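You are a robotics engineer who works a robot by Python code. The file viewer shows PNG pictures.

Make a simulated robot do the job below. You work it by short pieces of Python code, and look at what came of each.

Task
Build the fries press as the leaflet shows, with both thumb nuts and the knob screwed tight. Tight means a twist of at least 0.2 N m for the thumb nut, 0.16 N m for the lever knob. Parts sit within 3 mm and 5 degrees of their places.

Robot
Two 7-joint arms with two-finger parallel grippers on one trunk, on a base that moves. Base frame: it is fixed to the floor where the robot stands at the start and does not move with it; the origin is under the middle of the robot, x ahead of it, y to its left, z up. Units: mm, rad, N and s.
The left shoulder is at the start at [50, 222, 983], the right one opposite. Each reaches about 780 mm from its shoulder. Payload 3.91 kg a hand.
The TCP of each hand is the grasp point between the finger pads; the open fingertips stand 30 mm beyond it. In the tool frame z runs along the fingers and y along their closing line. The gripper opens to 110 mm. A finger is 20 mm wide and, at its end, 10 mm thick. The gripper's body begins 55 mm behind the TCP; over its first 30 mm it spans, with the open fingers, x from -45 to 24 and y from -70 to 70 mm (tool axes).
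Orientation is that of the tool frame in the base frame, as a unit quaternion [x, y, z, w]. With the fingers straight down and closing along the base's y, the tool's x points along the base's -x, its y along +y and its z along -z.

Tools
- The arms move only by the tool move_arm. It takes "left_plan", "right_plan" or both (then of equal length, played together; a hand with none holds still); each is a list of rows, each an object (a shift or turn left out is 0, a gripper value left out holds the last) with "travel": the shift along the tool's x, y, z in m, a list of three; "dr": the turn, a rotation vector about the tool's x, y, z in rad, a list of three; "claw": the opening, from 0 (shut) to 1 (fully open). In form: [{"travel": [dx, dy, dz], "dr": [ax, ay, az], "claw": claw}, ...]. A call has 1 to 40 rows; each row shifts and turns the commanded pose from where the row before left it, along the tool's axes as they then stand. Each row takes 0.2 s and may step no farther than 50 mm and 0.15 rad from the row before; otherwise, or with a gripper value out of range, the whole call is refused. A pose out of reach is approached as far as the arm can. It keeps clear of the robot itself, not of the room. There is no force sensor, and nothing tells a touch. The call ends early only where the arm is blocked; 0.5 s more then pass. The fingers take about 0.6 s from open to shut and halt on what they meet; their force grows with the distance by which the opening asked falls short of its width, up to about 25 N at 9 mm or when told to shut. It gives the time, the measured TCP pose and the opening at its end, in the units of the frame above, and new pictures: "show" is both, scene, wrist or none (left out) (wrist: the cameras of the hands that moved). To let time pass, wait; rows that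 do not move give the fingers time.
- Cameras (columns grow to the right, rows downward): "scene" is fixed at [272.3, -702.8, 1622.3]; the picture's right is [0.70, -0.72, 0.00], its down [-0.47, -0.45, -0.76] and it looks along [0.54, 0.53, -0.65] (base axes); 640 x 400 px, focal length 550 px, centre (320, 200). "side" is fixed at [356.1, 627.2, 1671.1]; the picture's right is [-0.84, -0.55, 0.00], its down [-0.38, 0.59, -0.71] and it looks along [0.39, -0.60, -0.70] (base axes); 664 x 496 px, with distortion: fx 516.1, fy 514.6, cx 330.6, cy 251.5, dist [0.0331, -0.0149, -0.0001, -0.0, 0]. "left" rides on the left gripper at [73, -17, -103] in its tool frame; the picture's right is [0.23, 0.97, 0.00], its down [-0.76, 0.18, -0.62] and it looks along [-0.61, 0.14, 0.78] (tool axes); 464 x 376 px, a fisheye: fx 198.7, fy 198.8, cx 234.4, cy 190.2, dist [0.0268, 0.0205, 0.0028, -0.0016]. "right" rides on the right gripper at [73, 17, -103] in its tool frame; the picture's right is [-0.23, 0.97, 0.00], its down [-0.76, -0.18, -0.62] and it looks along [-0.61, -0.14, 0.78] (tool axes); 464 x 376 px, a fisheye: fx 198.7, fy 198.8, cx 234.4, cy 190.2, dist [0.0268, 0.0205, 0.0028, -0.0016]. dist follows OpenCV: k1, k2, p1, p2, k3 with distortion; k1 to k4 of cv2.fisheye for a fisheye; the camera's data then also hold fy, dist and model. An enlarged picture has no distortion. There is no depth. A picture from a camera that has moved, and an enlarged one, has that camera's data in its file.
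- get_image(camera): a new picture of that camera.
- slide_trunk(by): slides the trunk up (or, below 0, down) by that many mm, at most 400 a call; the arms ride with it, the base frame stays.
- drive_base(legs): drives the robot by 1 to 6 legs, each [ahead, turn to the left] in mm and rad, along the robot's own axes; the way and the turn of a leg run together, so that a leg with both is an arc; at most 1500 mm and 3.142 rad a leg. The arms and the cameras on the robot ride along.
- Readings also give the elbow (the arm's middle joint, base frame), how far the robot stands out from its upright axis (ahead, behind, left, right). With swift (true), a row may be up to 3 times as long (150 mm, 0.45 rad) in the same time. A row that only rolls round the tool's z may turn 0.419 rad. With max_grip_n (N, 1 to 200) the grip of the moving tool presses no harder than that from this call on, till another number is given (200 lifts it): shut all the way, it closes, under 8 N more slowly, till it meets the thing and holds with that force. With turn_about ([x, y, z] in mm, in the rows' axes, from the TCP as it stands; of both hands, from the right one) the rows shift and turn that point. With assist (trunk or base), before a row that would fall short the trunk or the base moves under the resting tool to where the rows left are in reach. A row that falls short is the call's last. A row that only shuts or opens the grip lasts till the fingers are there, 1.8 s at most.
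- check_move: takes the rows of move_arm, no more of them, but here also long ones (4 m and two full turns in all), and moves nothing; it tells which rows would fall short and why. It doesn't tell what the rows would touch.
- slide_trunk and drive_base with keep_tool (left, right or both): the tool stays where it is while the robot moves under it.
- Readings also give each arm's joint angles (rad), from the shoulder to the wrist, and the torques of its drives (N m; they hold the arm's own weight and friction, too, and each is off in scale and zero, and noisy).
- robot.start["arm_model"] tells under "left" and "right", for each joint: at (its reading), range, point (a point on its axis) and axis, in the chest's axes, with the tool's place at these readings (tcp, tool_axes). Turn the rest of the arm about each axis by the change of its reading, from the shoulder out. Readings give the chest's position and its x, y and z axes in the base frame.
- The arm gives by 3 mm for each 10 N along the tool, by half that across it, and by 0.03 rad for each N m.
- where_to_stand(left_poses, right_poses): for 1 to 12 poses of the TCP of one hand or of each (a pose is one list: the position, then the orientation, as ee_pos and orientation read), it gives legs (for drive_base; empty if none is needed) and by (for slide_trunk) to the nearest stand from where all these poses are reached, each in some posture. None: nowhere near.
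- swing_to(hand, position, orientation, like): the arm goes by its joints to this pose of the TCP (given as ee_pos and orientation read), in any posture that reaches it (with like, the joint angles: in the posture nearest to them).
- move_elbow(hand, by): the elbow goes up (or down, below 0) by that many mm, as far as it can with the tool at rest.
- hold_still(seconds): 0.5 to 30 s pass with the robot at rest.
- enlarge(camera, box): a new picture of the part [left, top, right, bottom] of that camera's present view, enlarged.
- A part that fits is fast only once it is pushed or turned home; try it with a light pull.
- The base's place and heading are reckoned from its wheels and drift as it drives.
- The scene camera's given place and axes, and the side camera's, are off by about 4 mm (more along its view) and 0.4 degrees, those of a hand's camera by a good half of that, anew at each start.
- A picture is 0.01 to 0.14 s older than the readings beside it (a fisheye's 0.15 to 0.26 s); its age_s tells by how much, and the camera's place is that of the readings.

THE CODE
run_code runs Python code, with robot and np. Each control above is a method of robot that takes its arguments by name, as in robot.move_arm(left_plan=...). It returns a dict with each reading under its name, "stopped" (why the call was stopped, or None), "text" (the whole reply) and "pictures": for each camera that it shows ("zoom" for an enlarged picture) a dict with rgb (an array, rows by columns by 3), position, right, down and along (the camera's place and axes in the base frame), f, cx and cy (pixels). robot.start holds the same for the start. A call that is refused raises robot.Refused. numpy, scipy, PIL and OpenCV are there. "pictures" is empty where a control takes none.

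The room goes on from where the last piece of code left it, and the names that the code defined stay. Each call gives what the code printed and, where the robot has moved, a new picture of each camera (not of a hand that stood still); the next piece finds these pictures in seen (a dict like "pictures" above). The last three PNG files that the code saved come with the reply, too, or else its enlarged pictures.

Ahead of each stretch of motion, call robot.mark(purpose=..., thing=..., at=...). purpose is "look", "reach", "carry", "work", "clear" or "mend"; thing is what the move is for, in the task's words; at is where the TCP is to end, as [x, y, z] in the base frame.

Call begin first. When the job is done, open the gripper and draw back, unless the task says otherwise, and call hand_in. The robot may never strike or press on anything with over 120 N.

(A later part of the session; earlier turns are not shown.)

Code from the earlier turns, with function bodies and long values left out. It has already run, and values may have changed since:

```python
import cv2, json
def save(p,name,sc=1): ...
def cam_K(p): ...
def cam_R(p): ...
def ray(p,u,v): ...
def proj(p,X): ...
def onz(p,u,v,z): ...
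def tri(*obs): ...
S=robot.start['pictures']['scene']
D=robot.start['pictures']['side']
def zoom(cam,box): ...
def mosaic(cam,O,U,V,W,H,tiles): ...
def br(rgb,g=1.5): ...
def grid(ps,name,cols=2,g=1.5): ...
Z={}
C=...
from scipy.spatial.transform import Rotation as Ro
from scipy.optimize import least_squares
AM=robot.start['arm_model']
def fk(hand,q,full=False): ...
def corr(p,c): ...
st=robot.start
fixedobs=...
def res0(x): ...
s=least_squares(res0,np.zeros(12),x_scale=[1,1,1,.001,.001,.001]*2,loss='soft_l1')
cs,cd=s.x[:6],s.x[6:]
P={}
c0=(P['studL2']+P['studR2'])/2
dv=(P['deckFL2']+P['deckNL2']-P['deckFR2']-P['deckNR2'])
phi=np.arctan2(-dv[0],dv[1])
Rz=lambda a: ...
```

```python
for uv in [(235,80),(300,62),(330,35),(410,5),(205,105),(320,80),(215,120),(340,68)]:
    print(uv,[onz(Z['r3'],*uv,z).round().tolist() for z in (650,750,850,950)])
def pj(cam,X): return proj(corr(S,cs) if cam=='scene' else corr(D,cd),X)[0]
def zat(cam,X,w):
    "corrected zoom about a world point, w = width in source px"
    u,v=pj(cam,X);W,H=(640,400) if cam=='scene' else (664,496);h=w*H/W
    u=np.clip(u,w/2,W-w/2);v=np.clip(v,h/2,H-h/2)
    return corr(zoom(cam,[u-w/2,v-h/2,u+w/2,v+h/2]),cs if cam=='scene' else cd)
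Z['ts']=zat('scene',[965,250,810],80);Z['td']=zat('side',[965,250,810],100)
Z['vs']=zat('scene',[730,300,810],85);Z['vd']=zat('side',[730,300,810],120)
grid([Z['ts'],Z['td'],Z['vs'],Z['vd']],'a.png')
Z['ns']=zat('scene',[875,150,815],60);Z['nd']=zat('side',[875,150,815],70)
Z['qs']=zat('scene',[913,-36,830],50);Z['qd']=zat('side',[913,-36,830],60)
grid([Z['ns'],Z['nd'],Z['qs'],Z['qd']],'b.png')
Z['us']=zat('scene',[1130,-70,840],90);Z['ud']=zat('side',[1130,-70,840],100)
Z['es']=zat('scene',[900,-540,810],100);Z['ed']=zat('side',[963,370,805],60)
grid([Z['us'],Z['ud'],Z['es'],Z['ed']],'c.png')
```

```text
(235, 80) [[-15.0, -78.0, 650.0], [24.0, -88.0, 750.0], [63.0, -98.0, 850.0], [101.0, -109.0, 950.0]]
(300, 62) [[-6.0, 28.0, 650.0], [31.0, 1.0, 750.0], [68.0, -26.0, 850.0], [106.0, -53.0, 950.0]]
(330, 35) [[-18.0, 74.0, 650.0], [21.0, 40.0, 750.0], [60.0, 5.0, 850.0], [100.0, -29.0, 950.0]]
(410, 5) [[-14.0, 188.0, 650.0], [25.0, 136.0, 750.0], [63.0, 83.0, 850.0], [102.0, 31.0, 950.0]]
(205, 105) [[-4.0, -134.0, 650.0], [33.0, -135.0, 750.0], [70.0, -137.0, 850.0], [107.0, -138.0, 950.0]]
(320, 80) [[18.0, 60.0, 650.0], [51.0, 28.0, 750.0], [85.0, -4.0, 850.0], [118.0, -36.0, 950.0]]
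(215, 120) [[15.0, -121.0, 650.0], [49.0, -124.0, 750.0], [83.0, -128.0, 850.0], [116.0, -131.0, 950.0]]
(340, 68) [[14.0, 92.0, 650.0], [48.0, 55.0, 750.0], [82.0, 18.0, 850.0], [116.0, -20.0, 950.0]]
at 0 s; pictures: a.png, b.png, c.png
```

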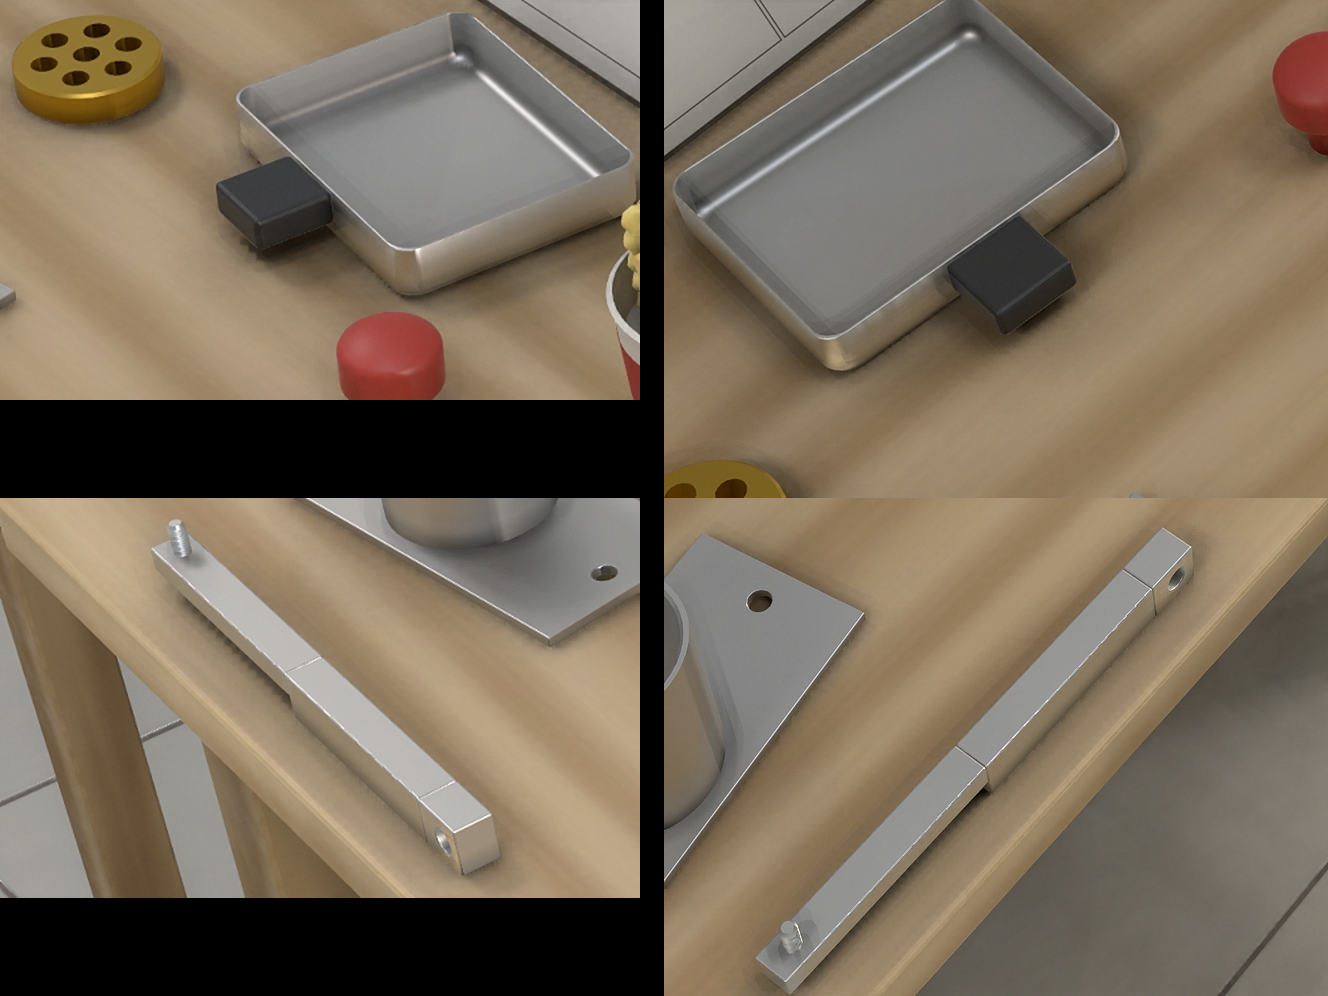

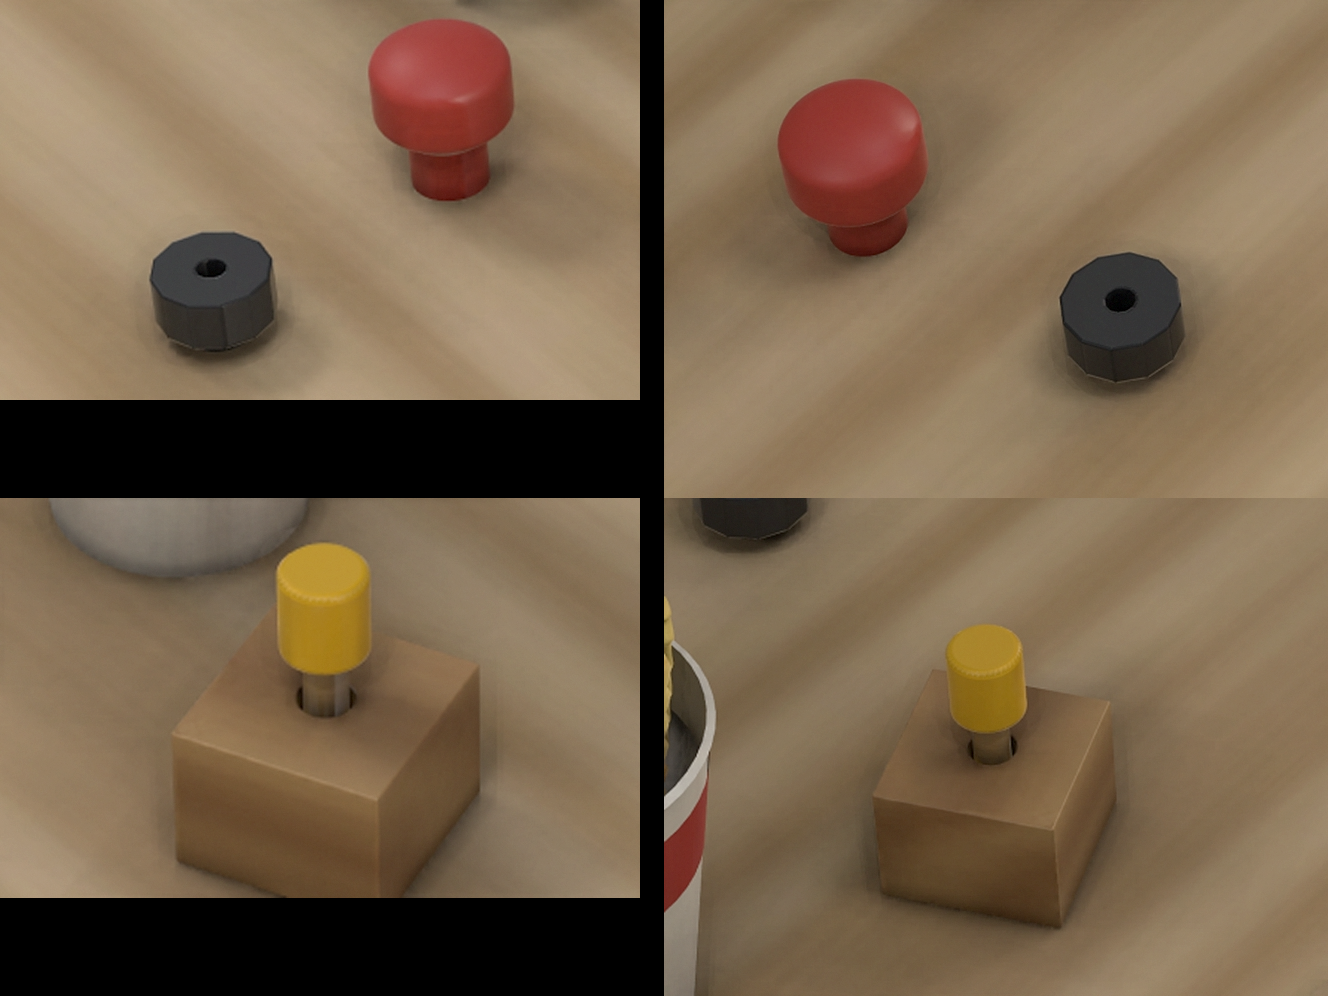

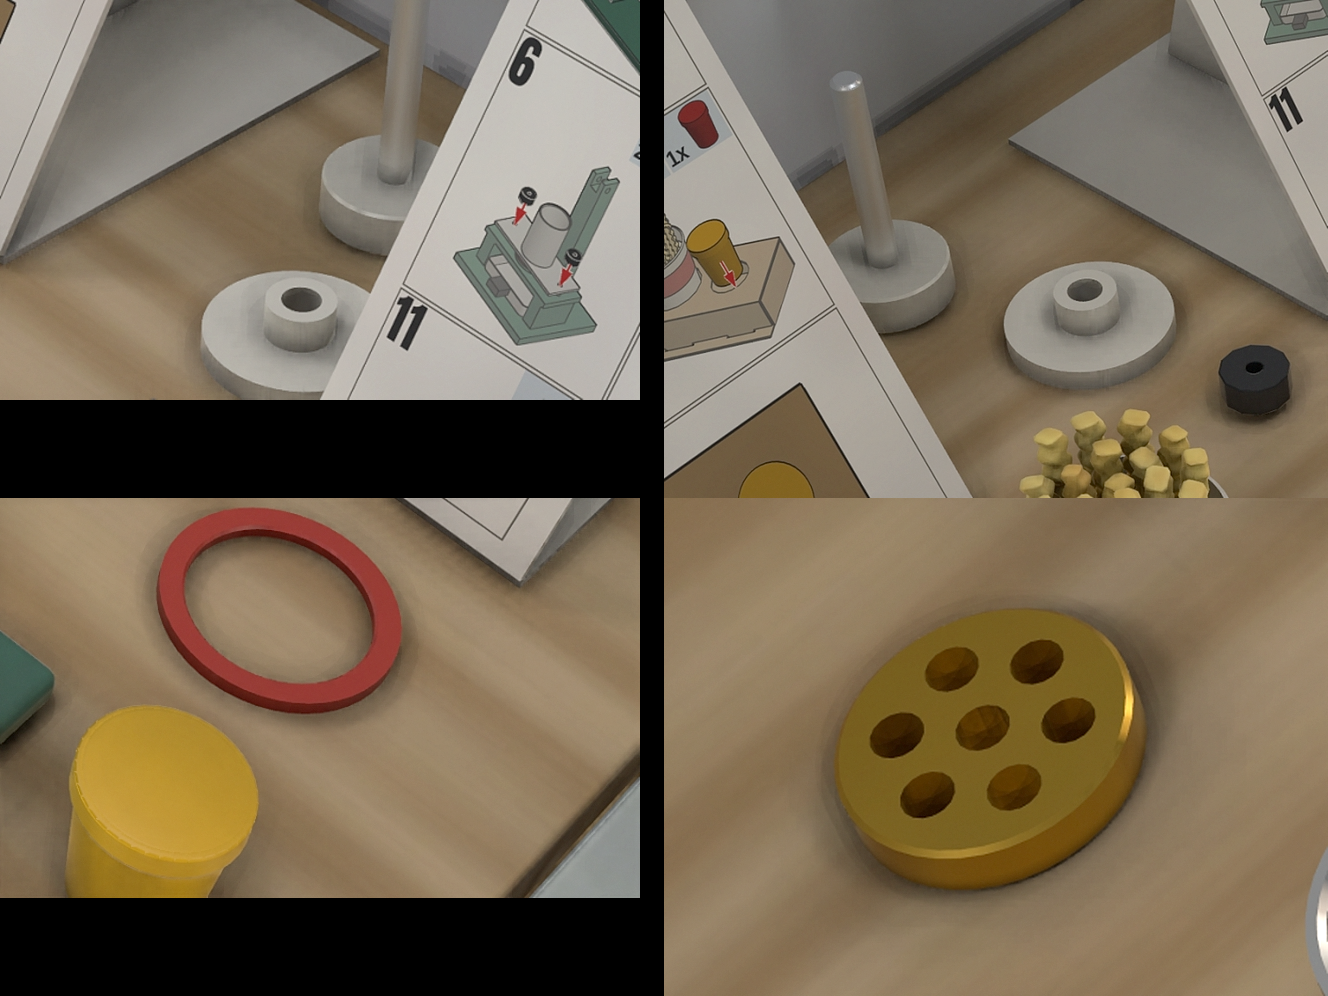

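```python
def T2(a,ua,va,b,ub,vb,nm=''):
    X,e=tri((Z[a],ua,va),(Z[b],ub,vb));print(nm,X.round(1),e);return X
h1=T2('ts',217,181,'td',997-664,311,'handle NL top');h2=T2('ts',257,222,'td',1071-664,261,'handle NR top')
h3=T2('ts',291,156,'td',948-664,266,'handle FL');h4=T2('ts',330,196,'td',1021-664,216,'handle FR')
T2('ts',260,250,'td',1076-664,284,'handle NR bottom')
t1=T2('ts',238,96,'td',833-664,337,'tray NL');t2=T2('ts',410,250,'td',1119-664,129,'tray NR');t3=T2('ts',460,13,'td',675-664,185,'tray FL')
print(np.linalg.norm(h1-h2),np.linalg.norm(h1-h3),np.degrees(np.arctan2(*(t1-t2)[[0,1]])))
l1=T2('vs',152,548-498,'vd',790-664,985-498,'lev stud end near');l2=T2('vs',455,832-498,'vd',1192-664,546-498,'lev hole end near');l3=T2('vs',491,813-498,'vd',1163-664,528-498,'lev hole end far')
T2('vs',289,672-498,'vd',987-664,767-498,'step near');T2('vs',320,657-498,'vd',956-664,746-498,'step far');T2('vs',445,843-498,'vd',1177-664,579-498,'hole');T2('vs',177,523-498,'vd',788-664,928-498,'stud top');T2('vs',464,873-498,'vd',1194-664,571-498,'hole end bottom')
def dia(p,u1,v1,u2,v2,z):
    a=onz(p,u1,v1,z);b=onz(p,u2,v2,z);return ((a+b)/2).round(1),np.linalg.norm(a-b).round(1)
T2('ns',211,268,'nd',1120-664,299,'nut1');print(dia(Z['nd'],1060-664,305,1181-664,295,817))
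T2('ns',440,65,'nd',851-664,135,'knob top');print(dia(Z['nd'],779-664,145,923-664,130,830), dia(Z['nd'],830-664,229,907-664,222,800))
T2('qs',324,571-498,'qd',984-664,651-498,'pin top');print(dia(Z['qs'],277,577-498,371,577-498,858),dia(Z['qs'],303,690-498,349,690-498,832));T2('qs',326,700-498,'qd',992-664,748-498,'block hole')
T2('qs',174,736-498,'qd',1059-664,824-498,'block');T2('qs',380,796-498,'qd',1110-664,703-498,'block');T2('qs',480,665-498,'qd',933-664,671-498,'block')
T2('us',301,300,'ud',1084-664,290,'lid hub');print(dia(Z['ud'],1053-664,295,1116-664,286,821),dia(Z['ud'],1005-664,330,1174-664,305,809),dia(Z['ud'],1067-664,293,1102-664,287,821))
T2('us',397,171,'ud',881-664,256,'plunger foot')
print('ring',dia(Z['es'],160,580-498,401,630-498,805),dia(Z['es'],184,585-498,374,622-498,805))
print('die',dia(Z['ed'],838-664,775-498,1130-664,685-498,812))
print('leaf press BR',onz(Z['es'],522,584-498,800),'carrier BR',onz(Z['us'],3,262,800),onz(Z['us'],380,49,800))
print('press stand', onz(Z['ud'],1008-664,143,801),onz(corr(Z['d4'],cd),1099-664,742-498,800),onz(corr(Z['d4'],cd),835-664,875-498,808))
Sc=corr(S,cs);Dc=corr(D,cd)
for nm,a,b in [('press tl',(429,89),(222,110)),('press tr',(624,185),(333,52)),('carrier tr',(383,55),(157,136)),('fries top',(290,152),(242,242)),('redcup',(382,236),(321,199)),('yelcup',(477,362),(416,158))]:
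    print(nm,tri((Sc,*a),(Dc,*b)))
print('carrier tl', onz(Sc,270,5,1060),'bl',onz(Sc,234,106,806))
for nm,(u,v) in {'tabNL':(107,157),'cardNL':(168,292),'cardNR':(240,371),'tabFR':(622,277)}.items(): print(nm,onz(Sc,u,v,801).round())
```

```text
handle NL top [941.  270.7 819.5] [0.1, 0.1]
handle NR top [936.  244.6 818.9] [0.0, 0.0]
handle FL [967.  266.  818.2] [0.3, 0.3]
handle FR [961.7 240.  818.1] [0.1, 0.1]
handle NR bottom [936.2 245.1 807.7] [0.0, 0.0]
tray NL [976.1 304.2 819.1] [0.2, 0.2]
tray NR [959.6 198.5 819. ] [0.2, 0.2]
tray FL [1060.3  290.4  818.8] [0.1, 0.1]
26.621863771410712 26.44755899296279 8.860700875138203
lev stud end near [730.7 399.1 816.6] [1.0, 1.0]
lev hole end near [718.4 206.  817.1] [0.2, 0.2]
lev hole end far [731.1 205.7 817.2] [0.2, 0.2]
step near [725.8 309.4 817. ] [0.8, 0.8]
step far [737.9 309.4 817.1] [0.2, 0.2]
hole [718.9 214.8 807.3] [0.0, 0.0]
stud top [737.5 389.2 828.7] [0.4, 0.4]
hole end bottom [718.4 206.  800.9] [0.0, 0.0]
nut1 [842.1 146.8 816.5] [0.0, 0.0]
(array([841.6, 147.2, 817. ]), np.float64(26.4))
knob top [913.  151.6 831.2] [0.2, 0.2]
(array([913. , 151.6, 830. ]), np.float64(31.8)) (array([912.5, 152.3, 800. ]), np.float64(17.3))
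pin top [914.3 -36.  857.6] [0.4, 0.4]
(array([913.3, -37.3, 858. ]), np.float64(16.1)) (array([913.7, -36.9, 832. ]), np.float64(8.0))
block hole [914.3 -36.2 828.8] [0.0, 0.0]
block [888.5 -24.9 829.8] [0.0, 0.0]
block [902.1 -61.  829. ] [0.7, 0.7]
block [939.6 -48.6 828.5] [0.3, 0.3]
lid hub [1102.9  -85.8  821.2] [0.1, 0.1]
(array([1102.6,  -85.8,  821. ]), np.float64(24.0)) (array([1100.9,  -84.7,  809. ]), np.float64(64.8)) (array([1102.8,  -86. ,  821. ]), np.float64(13.4))
plunger foot [1185.1  -61.1  818.2] [0.3, 0.3]
ring (array([ 923.4, -515.1,  805. ]), np.float64(65.8)) (array([ 923.6, -514.6,  805. ]), np.float64(51.9))
die (array([962.3, 370.7, 812. ]), np.float64(49.0))
leaf press BR [ 981.73316707 -559.74481327  800.        ] carrier BR [1068.99478464   17.83256034  800.        ] [1261.52710633    5.77317182  800.        ]
press stand [1207.55376569 -157.02081063  801.        ] [1019.4624995 -142.5876371  800.       ] [1063.41890896   20.09353258  808.        ]
press tl (array([1166.22092938, -156.38728516, 1065.04937805]), [0.3, 0.3])
press tr (array([1126.93416285, -572.42744038, 1063.59036265]), [1.1, 1.1])
carrier tr (array([1211.42685821,    5.51972122, 1067.38438214]), [3.5, 3.5])
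fries top (array([957.10515694,  49.39133197, 909.66638965]), [0.8, 0.8])
redcup (array([ 943.26600238, -233.40052278,  846.53778554]), [0.2, 0.2])
yelcup (array([ 821.53474675, -531.51037396,  847.14045283]), [0.1, 0.1])
carrier tl [1253.14340705  433.79698589 1060.        ] bl [1099.26518358  438.90737272  806.        ]
tabNL [717. 481. 801.]
cardNL [572.  -7. 801.]
cardNR [ 558. -242.  801.]
tabFR [1226. -625.  801.]
at 0 s; pictures: none, as the robot has not moved
```

```python
Rx=lambda a:np.array([[1,0,0],[0,np.cos(a),-np.sin(a)],[0,np.sin(a),np.cos(a)]])
Ry=lambda a:np.array([[np.cos(a),0,np.sin(a)],[0,1,0],[-np.sin(a),0,np.cos(a)]])
R0t=np.diag([-1.,1,-1])
rad=np.radians;deg=np.degrees
def tool(yaw,tilt=0,roll=0):
    "yaw deg about z; tilt deg: fingers lean to point forward; roll: about own z"
    return Rz(rad(yaw))@Ry(-rad(tilt))@R0t@Rz(rad(roll))
LIM=np.array(AM['left']['range'])
def ik(hand,Pc,Rc,n=72):
    "all solutions in chest frame: returns q (m,7), margin, elbow"
    s=1 if hand=='left' else -1
    sh=np.array([50,222.2*s,0]);W=Pc-190*Rc[:,2]-sh;d=np.linalg.norm(W)
    e=np.array([20,0,-298.]);f=np.array([-20,0,-288.]);le,lf=np.linalg.norm(e),np.linalg.norm(f)
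    c=(d*d-le*le-lf*lf)/(2*le*lf)
    if abs(c)>1: return np.zeros((0,7)),np.zeros(0),np.zeros((0,3))
    q4=np.arccos(c)+np.arctan2(20,298)+np.arctan2(20,288)
    R4=Ry(-q4);w0=e+R4@f
    a=w0/d;b=W/d;ax=np.cross(a,b);Rb=Ro.from_rotvec(ax/max(np.linalg.norm(ax),1e-9)*np.arccos(np.clip(a@b,-1,1)))
    Rs=Ro.from_rotvec(np.linspace(-np.pi,np.pi,n,endpoint=False)[:,None]*b)*Rb
    eu=Rs.as_euler('YXZ');eu2=np.stack([eu[:,0]+np.pi,np.pi-eu[:,1],eu[:,2]+np.pi],1)
    Rw=(Rs*Ro.from_matrix(R4)).inv()*Ro.from_matrix(Rc@R0t)
    ew=Rw.as_euler('ZYZ');ew2=np.stack([ew[:,0]+np.pi,-ew[:,1],ew[:,2]+np.pi],1)
    Q=[]
    for A in (eu,eu2):
        for B in (ew,ew2):
            Q.append(np.stack([-A[:,0],s*A[:,1],s*A[:,2],np.full(n,q4),s*B[:,0],-B[:,1],s*B[:,2]],1))
    Q=(np.concatenate(Q)+np.pi)%(2*np.pi)-np.pi
    E=np.tile(Rs.apply(e)+sh,(4,1))
    mg=np.minimum(Q-LIM[:,0],LIM[:,1]-Q);mg[:,3]=np.minimum(Q[:,3]-0.3,LIM[3,1]-Q[:,3]);mg=mg.min(1)
    ok=mg>0
    return Q[ok],mg[ok],E[ok]
import warnings;warnings.filterwarnings('ignore')
for h in ['left','right']:
    Pq,Rq=fk(h,st[h+'_joint angles']);Q,m,E=ik(h,Pq+[0,0,-10],Rq,360);i=np.abs(Q-st[h+'_joint angles']).sum(1).argmin();print(Q[i].round(2),fk(h,Q[i])[0]-Pq)
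def tochest(stand,Pw,Rw):
    Rb=Rz(rad(stand[2]));return Rb.T@(np.array(Pw,float)-[stand[0],stand[1],stand[3]]),Rb.T@Rw
def marg(hand,stand,Pw,Rw):
    Q,m,E=ik(hand,*tochest(stand,Pw,Rw),36);return m.max() if len(m) else -1
poses={'tray':([950,255,835],tool(-10,0)),'tray25':([940,257,835],tool(-10,25)),'die':([962,370,833],tool(20)),'barrel':([830,365,880],tool(5)),'lever':([730,290,833],tool(-93)),'nut1':([842,147,835],tool(0)),'knob':([913,152,845],tool(0)),'pin':([914,-36,870],tool(0)),'nut2':([1024,-90,835],tool(0)),'lid':([1085,-86,832],tool(-10,40)),'plung':([1168,-61,905],tool(-10,45)),
'trayin':([640,-376,850],tool(-3.5)),'seat':([762,-384,900],tool(-3.5)),'seat45':([762,-384,900],tool(-45)),'levin':([740,-383,1030],tool(-3.5))}
for stand in [(420,-100,0,1150),(420,-100,-15,1150),(400,-100,-25,1150),(380,-100,-35,1150),(420,-150,-15,1150),(420,-50,-30,1150),(400,-100,-25,1239),(400,-100,-25,1080)]:
    print(stand,' '.join(f"{k}:{marg('left',stand,*v):.2f}" for k,v in poses.items()))
```

```text
[ 2.1   0.63 -1.49  1.48 -1.15  1.98 -2.17] [ -0.2991341   -0.19360308 -10.16156357]
[ 2.81  0.55 -1.96  1.5  -0.56  1.98 -2.19] [ -0.15319776   0.17862994 -10.24308082]
(420, -100, 0, 1150) tray:0.73 tray25:0.94 die:0.39 barrel:0.65 lever:0.45 nut1:0.68 knob:0.72 pin:0.68 nut2:-1.00 lid:0.45 plung:-1.00 trayin:-1.00 seat:-1.00 seat45:-1.00 levin:-1.00
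(420, -100, -15, 1150) tray:0.75 tray25:0.74 die:0.75 barrel:0.77 lever:0.33 nut1:0.48 knob:0.76 pin:0.68 nut2:0.57 lid:0.92 plung:0.64 trayin:-1.00 seat:0.00 seat45:0.00 levin:0.01
(400, -100, -25, 1150) tray:0.73 tray25:0.73 die:0.74 barrel:0.71 lever:0.35 nut1:0.45 knob:0.72 pin:0.63 nut2:0.73 lid:1.05 plung:0.79 trayin:0.19 seat:0.27 seat45:0.27 levin:0.26
(380, -100, -35, 1150) tray:0.85 tray25:0.63 die:0.68 barrel:0.72 lever:0.40 nut1:0.44 knob:0.71 pin:0.67 nut2:0.75 lid:1.07 plung:0.89 trayin:0.42 seat:0.53 seat45:0.53 levin:0.50
(420, -150, -15, 1150) tray:0.80 tray25:0.85 die:0.51 barrel:0.76 lever:0.46 nut1:0.52 knob:0.68 pin:0.71 nut2:0.71 lid:1.03 plung:0.73 trayin:0.14 seat:0.21 seat45:0.21 levin:0.20
(420, -50, -30, 1150) tray:0.82 tray25:0.53 die:0.86 barrel:0.57 lever:0.17 nut1:0.29 knob:0.55 pin:0.64 nut2:0.73 lid:0.97 plung:0.95 trayin:0.09 seat:0.19 seat45:0.19 levin:0.18
(400, -100, -25, 1239) tray:0.97 tray25:0.93 die:0.49 barrel:0.75 lever:0.54 nut1:0.63 knob:0.89 pin:0.77 nut2:0.49 lid:0.80 plung:0.57 trayin:0.17 seat:0.23 seat45:0.23 levin:0.27
(400, -100, -25, 1080) tray:0.80 tray25:0.65 die:0.79 barrel:0.77 lever:0.26 nut1:0.37 knob:0.66 pin:0.59 nut2:0.65 lid:0.95 plung:0.86 trayin:0.19 seat:0.27 seat45:0.27 levin:0.23
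at 0 s; pictures: none, as the robot has not moved
```

```python
F0=np.array([762.1,-383.9,0]);PH=-3.55
def fw(u,v,z): return F0+Rz(rad(PH))@np.array([u,v,z],float)
PL={'tray':([948,256,838],tool(-10)),'trpre':(fw(-140,0,856),tool(PH)),'trin':(fw(-60,0,850),tool(PH)),'die':([962,370,833],tool(20)),'bar':([830,365,880],tool(5)),'lev':([730,290,833],tool(-93)),'n2':([1024,-90,835],tool(0)),'lid':([1085,-86,832],tool(-10,40)),'plg':([1168,-61,905],tool(-10,45)),
'seat':(fw(0,0,900),tool(PH)),'nutR':(fw(0,-67,912),tool(PH)),'plgin':(fw(-17,0,1060),tool(-60,45)),'levin':(fw(0,0,1030),tool(PH)),'knob':(fw(-97,0,1045),tool(PH))}
PR={'ring':([923,-515,831],tool(0)),'cap':([917,-297,833],tool(0)),'capin':(fw(0,0,1010),tool(PH)),'pin':([900,-45,860],tool(35,50)),'pinin':(fw(77,-55,1015),tool(PH+90,45))}
res=[]
for bx in (380,400,420):
  for by in (-120,-160,-200,-240):
    for hd in (-15,-22,-30,-37):
        stand=(bx,by,hd,1150)
        m={k:marg('left',stand,*v) for k,v in PL.items()};m.update({k:marg('right',stand,*v) for k,v in PR.items()})
        res.append((sum(v<0.08 for v in m.values()),stand,{k:round(float(v),2) for k,v in m.items() if v<0.25}))
for r in sorted(res,key=lambda r:r[0])[:20]: print(r)
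```

```text
(np.int64(0), (420, -160, -22, 1150), {'nutR': 0.16, 'pin': 0.13})
(np.int64(1), (400, -160, -15, 1150), {'trpre': 0.17, 'trin': 0.23, 'die': 0.23, 'seat': 0.25, 'nutR': -1.0, 'levin': 0.25, 'knob': 0.21, 'pin': 0.23})
(np.int64(1), (400, -160, -22, 1150), {'nutR': 0.16, 'ring': -1.0, 'cap': 0.14, 'pin': 0.09})
(np.int64(1), (400, -200, -15, 1150), {'die': -1.0, 'nutR': 0.15, 'pin': 0.1})
(np.int64(1), (420, -120, -22, 1150), {'trpre': 0.14, 'trin': 0.23, 'nutR': -1.0, 'knob': 0.19, 'ring': 0.14})
(np.int64(1), (420, -160, -15, 1150), {'trpre': 0.15, 'trin': 0.22, 'seat': 0.25, 'nutR': -1.0, 'levin': 0.24, 'knob': 0.19})
(np.int64(1), (420, -200, -15, 1150), {'die': 0.02, 'nutR': 0.14, 'pin': 0.13})
(np.int64(1), (420, -200, -22, 1150), {'die': 0.22, 'cap': 0.15, 'pin': -1.0})
(np.int64(2), (380, -160, -15, 1150), {'trpre': 0.2, 'trin': 0.24, 'die': -1.0, 'seat': 0.25, 'nutR': -1.0, 'levin': 0.25, 'knob': 0.23, 'ring': 0.13, 'pin': 0.2})
(np.int64(2), (380, -200, -15, 1150), {'die': -1.0, 'nutR': 0.14, 'cap': 0.18, 'pin': 0.06})
(np.int64(2), (400, -120, -22, 1150), {'trpre': 0.17, 'trin': 0.24, 'nutR': -1.0, 'knob': 0.22, 'ring': -1.0, 'cap': 0.25, 'pin': 0.22})
(np.int64(2), (400, -240, -15, 1150), {'die': -1.0, 'cap': 0.17, 'pin': -1.0})
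(np.int64(2), (420, -120, -30, 1150), {'nutR': 0.2, 'ring': -1.0, 'cap': 0.04, 'pin': 0.09})
(np.int64(2), (420, -240, -15, 1150), {'die': -1.0, 'plgin': 0.22, 'pin': -1.0})
(np.int64(3), (380, -120, -22, 1150), {'trpre': 0.2, 'nutR': -1.0, 'knob': 0.24, 'ring': -1.0, 'cap': -1.0, 'pin': 0.17})
(np.int64(3), (380, -120, -30, 1150), {'nutR': 0.21, 'ring': -1.0, 'cap': -1.0, 'pin': -1.0})
(np.int64(3), (380, -160, -22, 1150), {'die': 0.12, 'nutR': 0.16, 'ring': -1.0, 'cap': -1.0, 'pin': 0.04})
(np.int64(3), (380, -160, -30, 1150), {'ring': -1.0, 'cap': -1.0, 'pin': -1.0})
(np.int64(3), (380, -160, -37, 1150), {'ring': -1.0, 'cap': -1.0, 'pin': -1.0, 'pinin': 0.14})
(np.int64(3), (380, -240, -15, 1150), {'die': -1.0, 'cap': -1.0, 'pin': -1.0})
at 0 s; pictures: none, as the robot has not moved
```

```python
robot.mark(purpose='reach',thing='tray',at=[948,256,838])
r=robot.slide_trunk(by=170);print(r['text'])
Z['r5']=zoom('right',[100,0,370,60]);Z['l5']=zoom('left',[100,0,370,60]);Z['r6']=zoom('right',[180,0,330,70]);Z['l6']=zoom('left',[60,0,200,60])
grid([Z['r5'],Z['l5'],Z['r6'],Z['l6']],'a.png')
```

```text
time: 2.7
left_ee_pos: [430.8, 177.1, 1223.4]
left_orientation: [0.0, 1.0, 0.0, 0.0]
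left_finger_gap: 109.9
left_joint angles: [2.1, 0.613, -1.463, 1.454, -1.154, 2.012, -2.18]
left_joint torques: [13.43, -1.97, 4.08, -2.03, 0.16, -0.11, 0.03]
left_elbow: [268.2, 377.5, 1284.9]
right_ee_pos: [302.3, -160.5, 1347.4]
right_orientation: [0.0, 1.0, 0.0, 0.0]
right_finger_gap: 109.9
right_joint angles: [2.805, 0.539, -1.943, 1.454, -0.564, 2.007, -2.197]
right_joint torques: [6.79, -1.37, 2.54, -3.1, 0.11, 0.21, -0.03]
right_elbow: [144.5, -358.3, 1398.7]
trunk travel left (down, up): [-395.0, 87.0]
robot x, y, heading: [-0.4, 1.0, -0.001]
stands out: [479.0, 293.0, 443.0, 431.0]
chest position: [0.5, -0.7, 1152.6]
chest axes: [[1.0, 0.0, -0.0001], [0.0, 1.0, 0.0], [0.0001, 0.0, 1.0]]
at 3 s; pictures: scene, right, left, side, a.png
```

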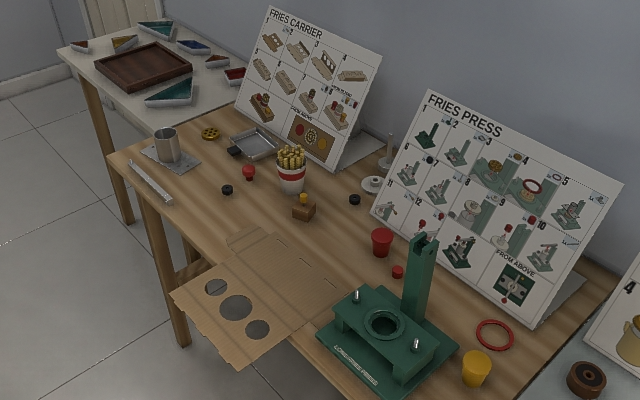

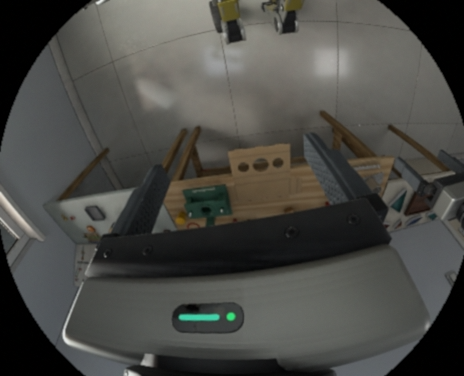

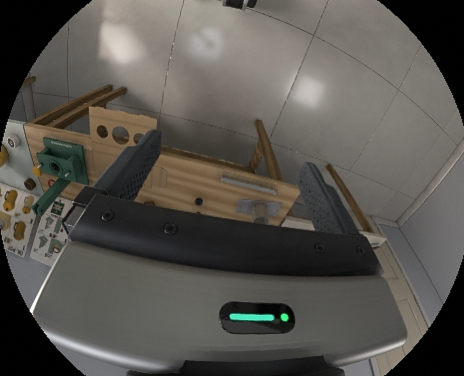

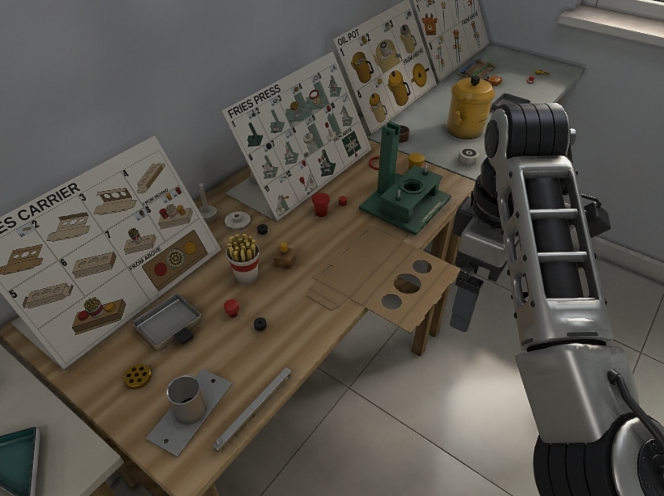

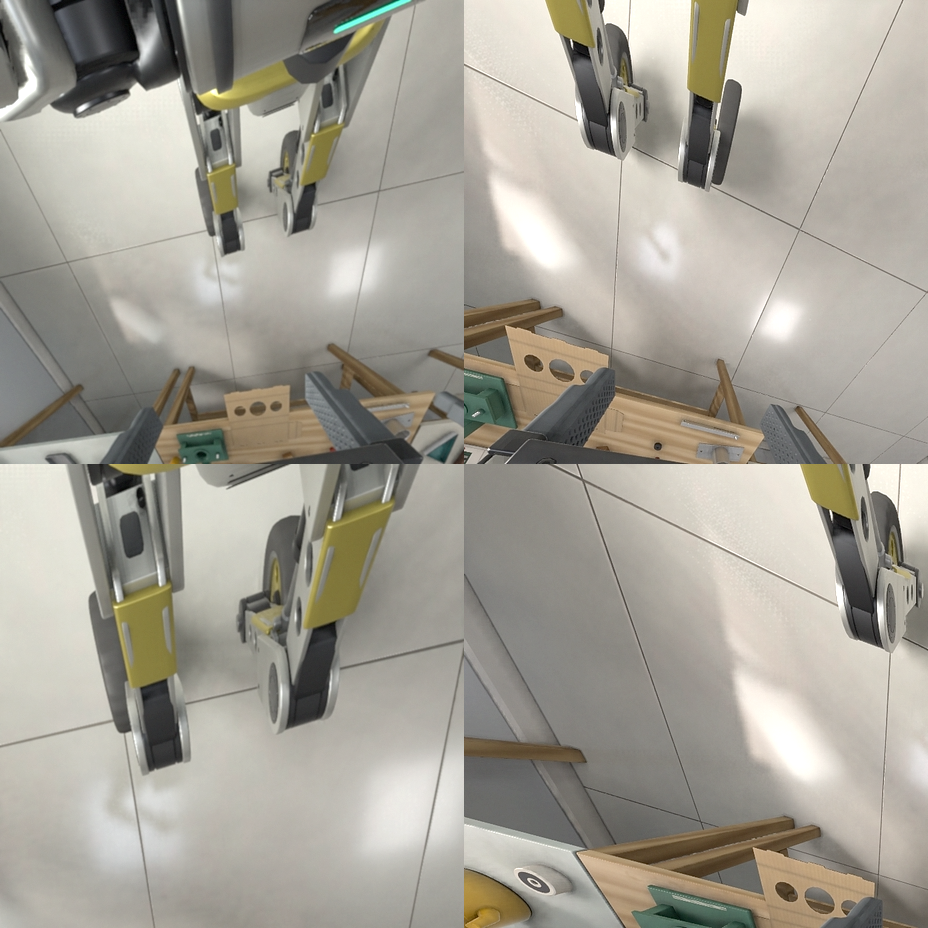

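```python
def ony(p,u,v,y):
    o,d=ray(p,u,v); return o+d*(y-o[1])/d[1]
print(tri((Z['r5'],299,234),(Z['l5'],695-464,189)),tri((Z['r5'],312,183),(Z['l5'],703-464,100)))
for uv in [(299,234),(312,183),(329,126),(335,100),(338,80),(350,62)]: print(uv,ony(Z['r5'],*uv,123).round())
for uv in [(222,109),(260,100),(270,115),(310,82),(350,55),(385,25),(235,80)]: print(uv,[onz(Z['r5'],*uv,z).round().tolist() for z in (750,800,850,900,1000)])
Z['l7']=zoom('left',[90,0,380,20]);Z['r7']=zoom('right',[200,0,390,20]);Z['d7']=zoom('side',[500,380,664,496])
grid([Z['l7'],Z['r7'],Z['d7']],'a.png')
```

```text
(array([177.79947137, 118.24465475, 445.87283459]), [2.4, 2.4]) (array([ 93.16870361, 114.68415934, 598.60210982]), [1.8, 1.8])
(299, 234) [179. 123. 423.]
(312, 183) [ 90. 123. 568.]
(329, 126) [ 34. 123. 683.]
(335, 100) [ 12. 123. 711.]
(338, 80) [ -6. 123. 721.]
(350, 62) [ -2. 123. 772.]
(222, 109) [[-16.0, -104.0, 750.0], [2.0, -106.0, 800.0], [19.0, -109.0, 850.0], [37.0, -112.0, 900.0], [72.0, -118.0, 1000.0]]
(260, 100) [[-9.0, -31.0, 750.0], [8.0, -39.0, 800.0], [25.0, -47.0, 850.0], [42.0, -55.0, 900.0], [76.0, -71.0, 1000.0]]
(270, 115) [[12.0, -14.0, 750.0], [27.0, -23.0, 800.0], [43.0, -32.0, 850.0], [58.0, -42.0, 900.0], [89.0, -60.0, 1000.0]]
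(310, 82) [[-6.0, 62.0, 750.0], [11.0, 47.0, 800.0], [28.0, 33.0, 850.0], [44.0, 18.0, 900.0], [78.0, -11.0, 1000.0]]
(350, 55) [[-16.0, 131.0, 750.0], [1.0, 111.0, 800.0], [19.0, 92.0, 850.0], [36.0, 72.0, 900.0], [71.0, 33.0, 1000.0]]
(385, 25) [[-31.0, 185.0, 750.0], [-12.0, 162.0, 800.0], [7.0, 138.0, 850.0], [25.0, 115.0, 900.0], [62.0, 68.0, 1000.0]]
(235, 80) [[-40.0, -73.0, 750.0], [-20.0, -78.0, 800.0], [-1.0, -83.0, 850.0], [18.0, -88.0, 900.0], [56.0, -98.0, 1000.0]]
at 3 s; pictures: a.png
```

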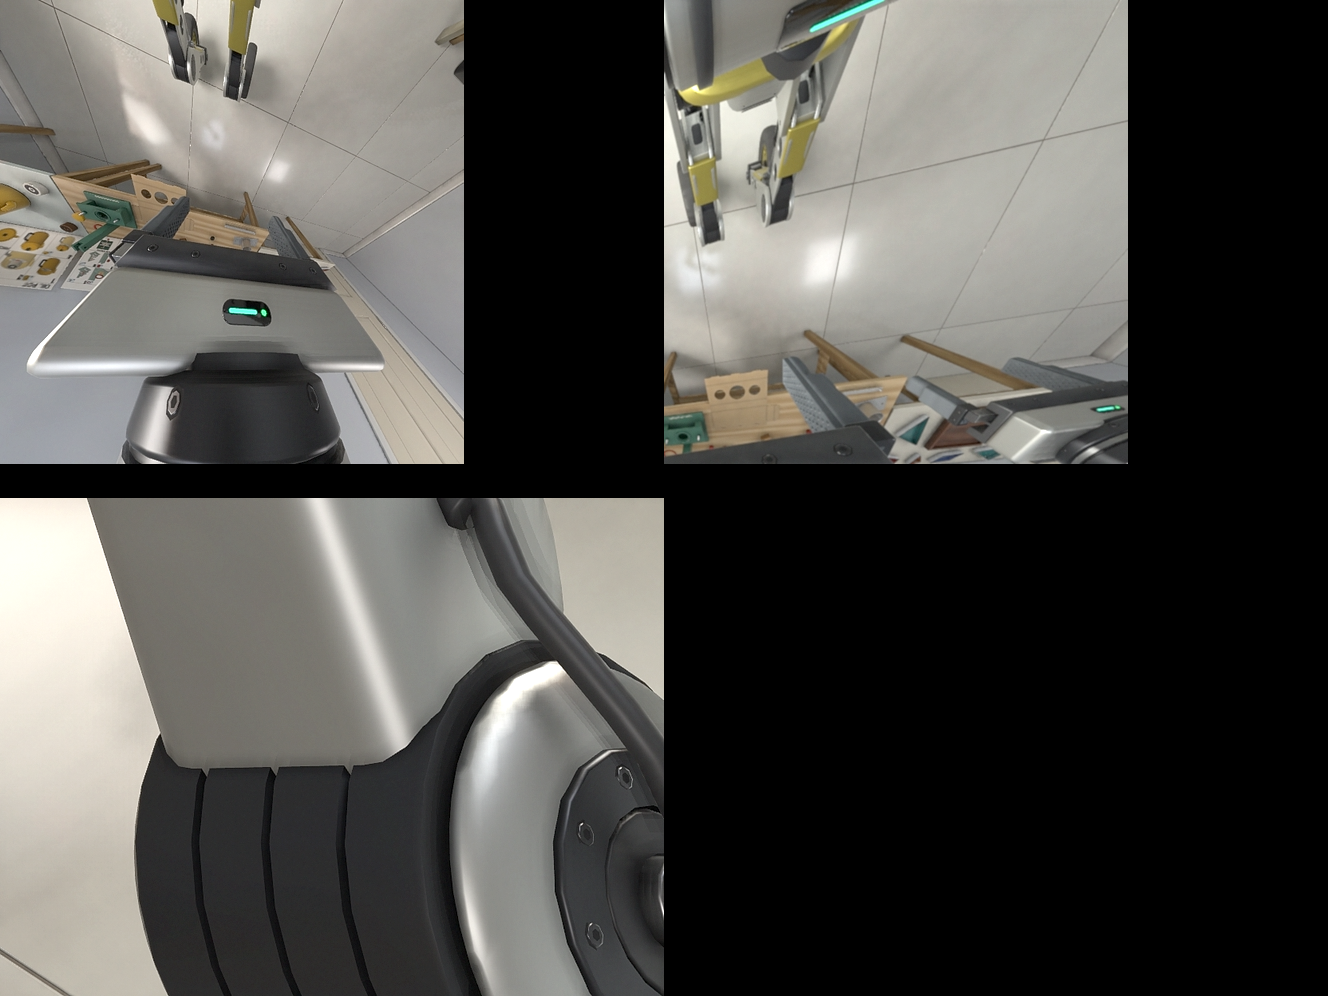

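```python
res=[]
for bx in (425,440,455):
  for by in (-135,-150,-165,-180):
    for hd in (-19,-22,-25,-28):
        stand=(bx,by,hd,1150)
        m={k:marg('left',stand,*v) for k,v in PL.items()};m.update({k:marg('right',stand,*v) for k,v in PR.items()})
        res.append((-round(float(min(m.values())),2),stand,{k:round(float(v),2) for k,v in m.items() if v<0.3}))
for r in sorted(res,key=lambda r:r[0])[:14]: print(r)
```

```text
(-0.16, (455, -150, -25, 1150), {'trpre': 0.22, 'nutR': 0.17, 'knob': 0.28, 'pin': 0.16})
(-0.16, (455, -165, -22, 1150), {'trpre': 0.21, 'nutR': 0.16, 'knob': 0.27, 'pin': 0.16})
(-0.15, (440, -180, -19, 1150), {'trpre': 0.23, 'nutR': 0.16, 'knob': 0.29, 'pin': 0.15})
(-0.15, (455, -135, -28, 1150), {'trpre': 0.22, 'nutR': 0.19, 'knob': 0.3, 'cap': 0.28, 'pin': 0.15})
(-0.15, (455, -180, -19, 1150), {'trpre': 0.21, 'nutR': 0.15, 'knob': 0.27, 'pin': 0.17})
(-0.14, (440, -150, -25, 1150), {'trpre': 0.25, 'nutR': 0.18, 'cap': 0.28, 'pin': 0.14})
(-0.14, (440, -165, -22, 1150), {'trpre': 0.24, 'nutR': 0.17, 'pin': 0.14})
(-0.13, (425, -180, -19, 1150), {'trpre': 0.26, 'nutR': 0.16, 'pin': 0.13})
(-0.13, (440, -135, -28, 1150), {'trpre': 0.25, 'nutR': 0.2, 'ring': 0.13, 'cap': 0.22, 'pin': 0.13})
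(-0.12, (425, -165, -22, 1150), {'trpre': 0.27, 'nutR': 0.18, 'cap': 0.27, 'pin': 0.12})
(-0.12, (440, -135, -25, 1150), {'trpre': 0.2, 'nutR': 0.12, 'knob': 0.27, 'pin': 0.18})
(-0.11, (425, -150, -22, 1150), {'trpre': 0.22, 'nutR': 0.11, 'knob': 0.28, 'pin': 0.17})
(-0.11, (425, -150, -25, 1150), {'trpre': 0.27, 'nutR': 0.19, 'ring': 0.17, 'cap': 0.21, 'pin': 0.11})
(-0.11, (440, -150, -22, 1150), {'trpre': 0.2, 'nutR': 0.11, 'knob': 0.26, 'pin': 0.19})
at 3 s; pictures: none, as the robot has not moved
```

```python
robot.mark(purpose='reach',thing='tray',at=[948,256,838])
r=robot.drive_base(legs=[[100,-0.38],[376,-0.015]]);print(r['text'])
```

```text
time: 12.0
left_ee_pos: [911.0, -164.3, 1224.8]
left_orientation: [0.198, 0.98, 0.0, -0.001]
left_finger_gap: 109.9
left_joint angles: [2.101, 0.609, -1.463, 1.452, -1.154, 2.012, -2.18]
left_joint torques: [12.89, -1.45, 4.04, -2.01, 0.06, -0.19, 0.12]
left_elbow: [839.3, 84.3, 1283.5]
right_ee_pos: [661.9, -424.4, 1348.9]
right_orientation: [0.199, 0.98, 0.0, -0.001]
right_finger_gap: 109.9
right_joint angles: [2.805, 0.539, -1.941, 1.452, -0.564, 2.011, -2.197]
right_joint torques: [6.66, -0.97, 2.48, -2.88, 0.08, 0.13, 0.01]
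right_elbow: [438.0, -546.1, 1402.1]
trunk travel left (down, up): [-395.0, 87.0]
robot x, y, heading: [444.0, -157.6, -0.403]
stands out: [479.0, 293.0, 442.0, 431.0]
chest position: [445.8, -159.4, 1153.1]
chest axes: [[0.9215, -0.3883, -0.0005], [0.3883, 0.9215, 0.0], [0.0004, -0.0002, 1.0]]
at 12 s; pictures: scene, right, left, side
```

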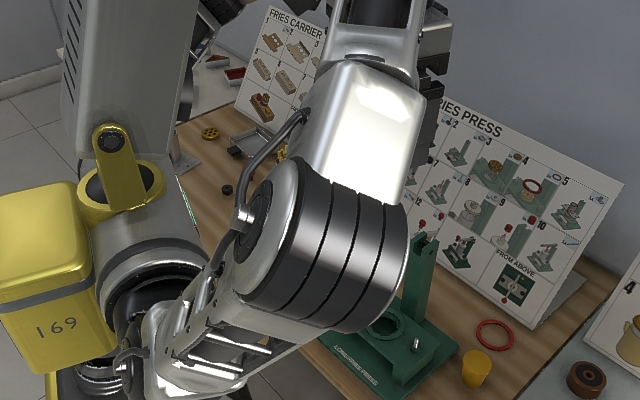

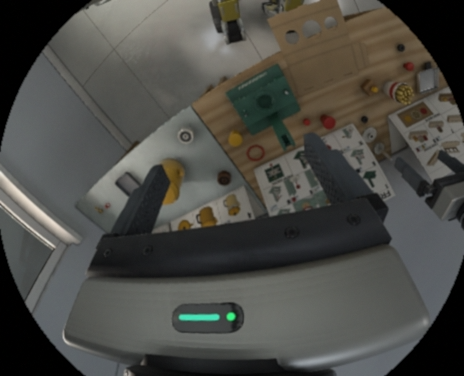

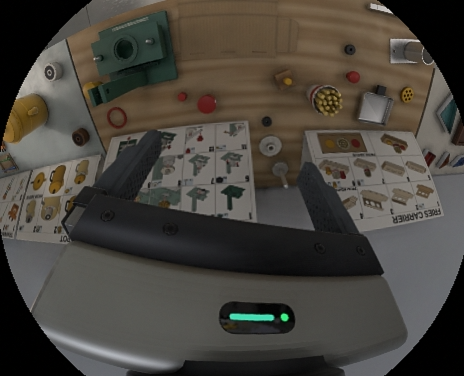

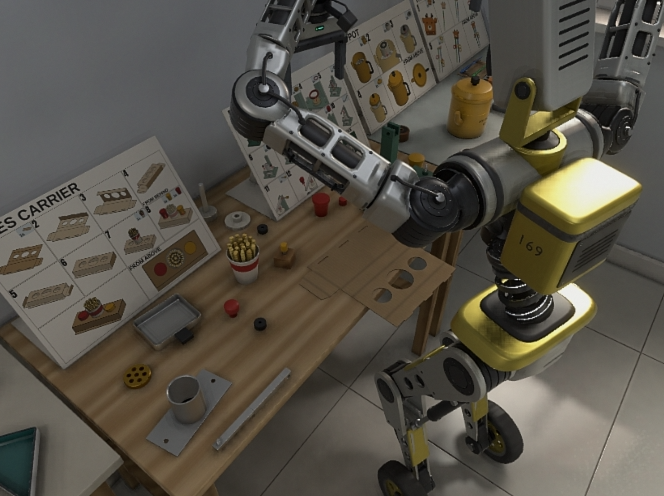

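```python
a=zoom('side',[285,205,505,370]);b=zoom('right',[230,0,380,110]);c=zoom('left',[150,0,320,80])
d=cv2.resize(D['rgb'][205:370,285:505],(664,498),interpolation=cv2.INTER_CUBIC)
grid([a,d,b,c],'a.png');Z['ca']=corr(a,cd);Z['cb']=b;Z['cc']=c
```

```text
at 12 s; pictures: a.png
```

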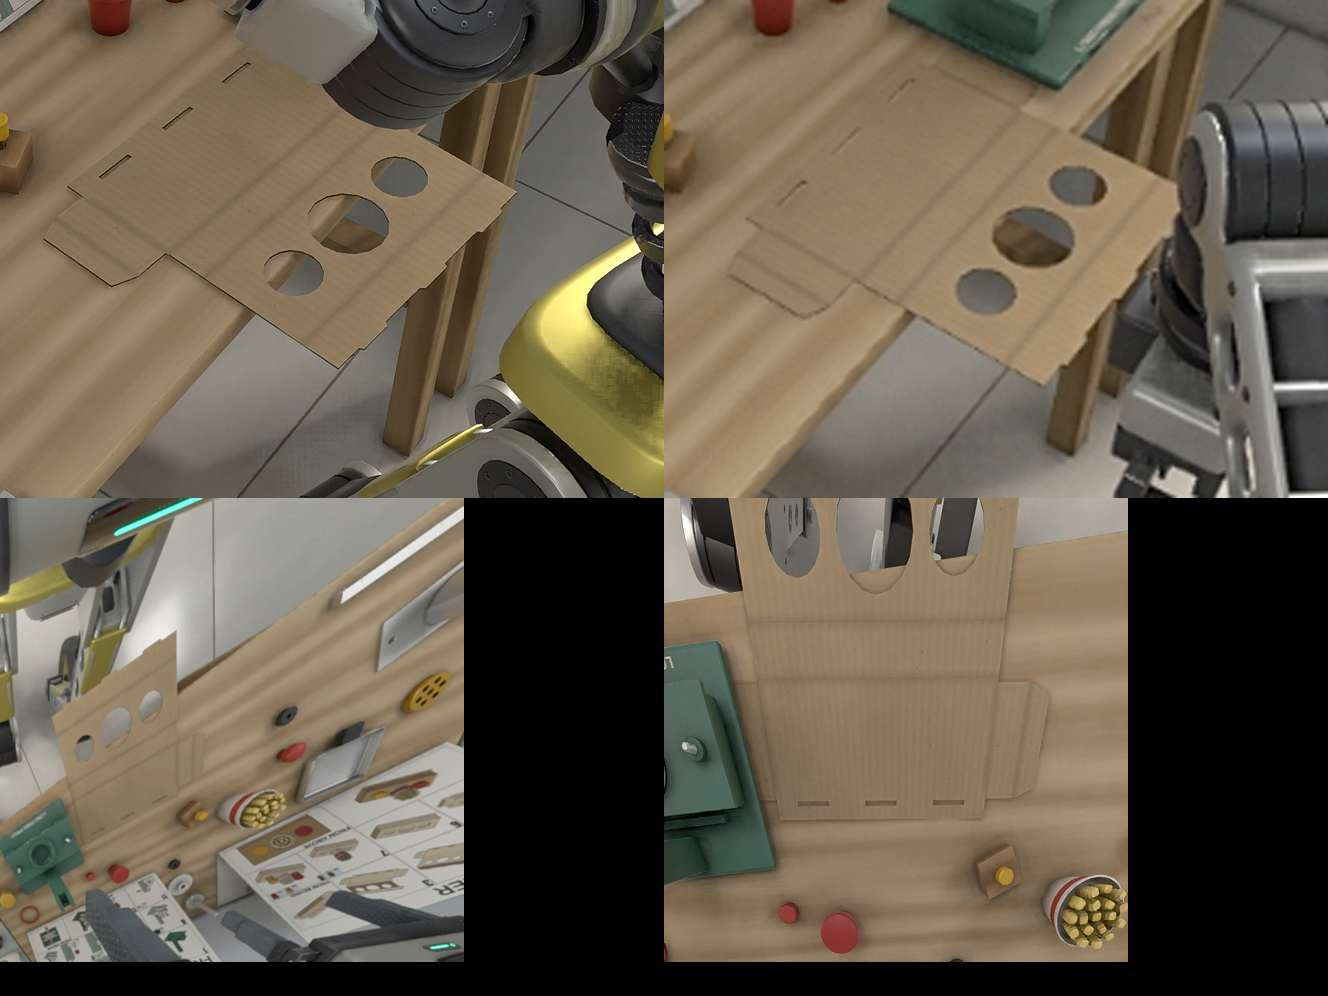

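```python
old=corr(D,cd)
def o2(u,v): return onz(old,285+(u-664+.5)*220/664-.5,205+(v+.5)*165/498-.5,802)
for nm,a,b in [('NL',(338,368),(1045,386)),('tab',(44,239),(729,275)),('FL',(67,186),(745,219)),('hole',(348,223),(1034,237)),('slot3',(236,73),(903,90))]:
    print(nm,o2(*b).round(),onz(Z['ca'],*a,802).round())
print('NR',onz(Z['ca'],516,192,802).round())
a=zoom('scene',[305,270,475,400]);grid([a,Z['bs']],'a.png')
print(np.abs(a['rgb'].astype(int)-Z['bs']['rgb'])[200:,400:].mean())
Z['pa']=corr(zoom('side',[430,260,610,395]),cd)
grid([Z['pa'],zoom('right',[200,0,330,40]),zoom('scene',[0,200,320,400])],'b.png')
```

```text
NL [570. -11. 802.] [602.  -9. 802.]
tab [810.  25. 802.] [844.   5. 802.]
FL [833. -28. 802.] [861. -50. 802.]
hole [ 640. -131.  802.] [ 660. -135.  802.]
slot3 [ 806. -220.  802.] [ 818. -236.  802.]
NR [ 566. -235.  802.]
5.718506944444444
at 12 s; pictures: a.png, b.png
```

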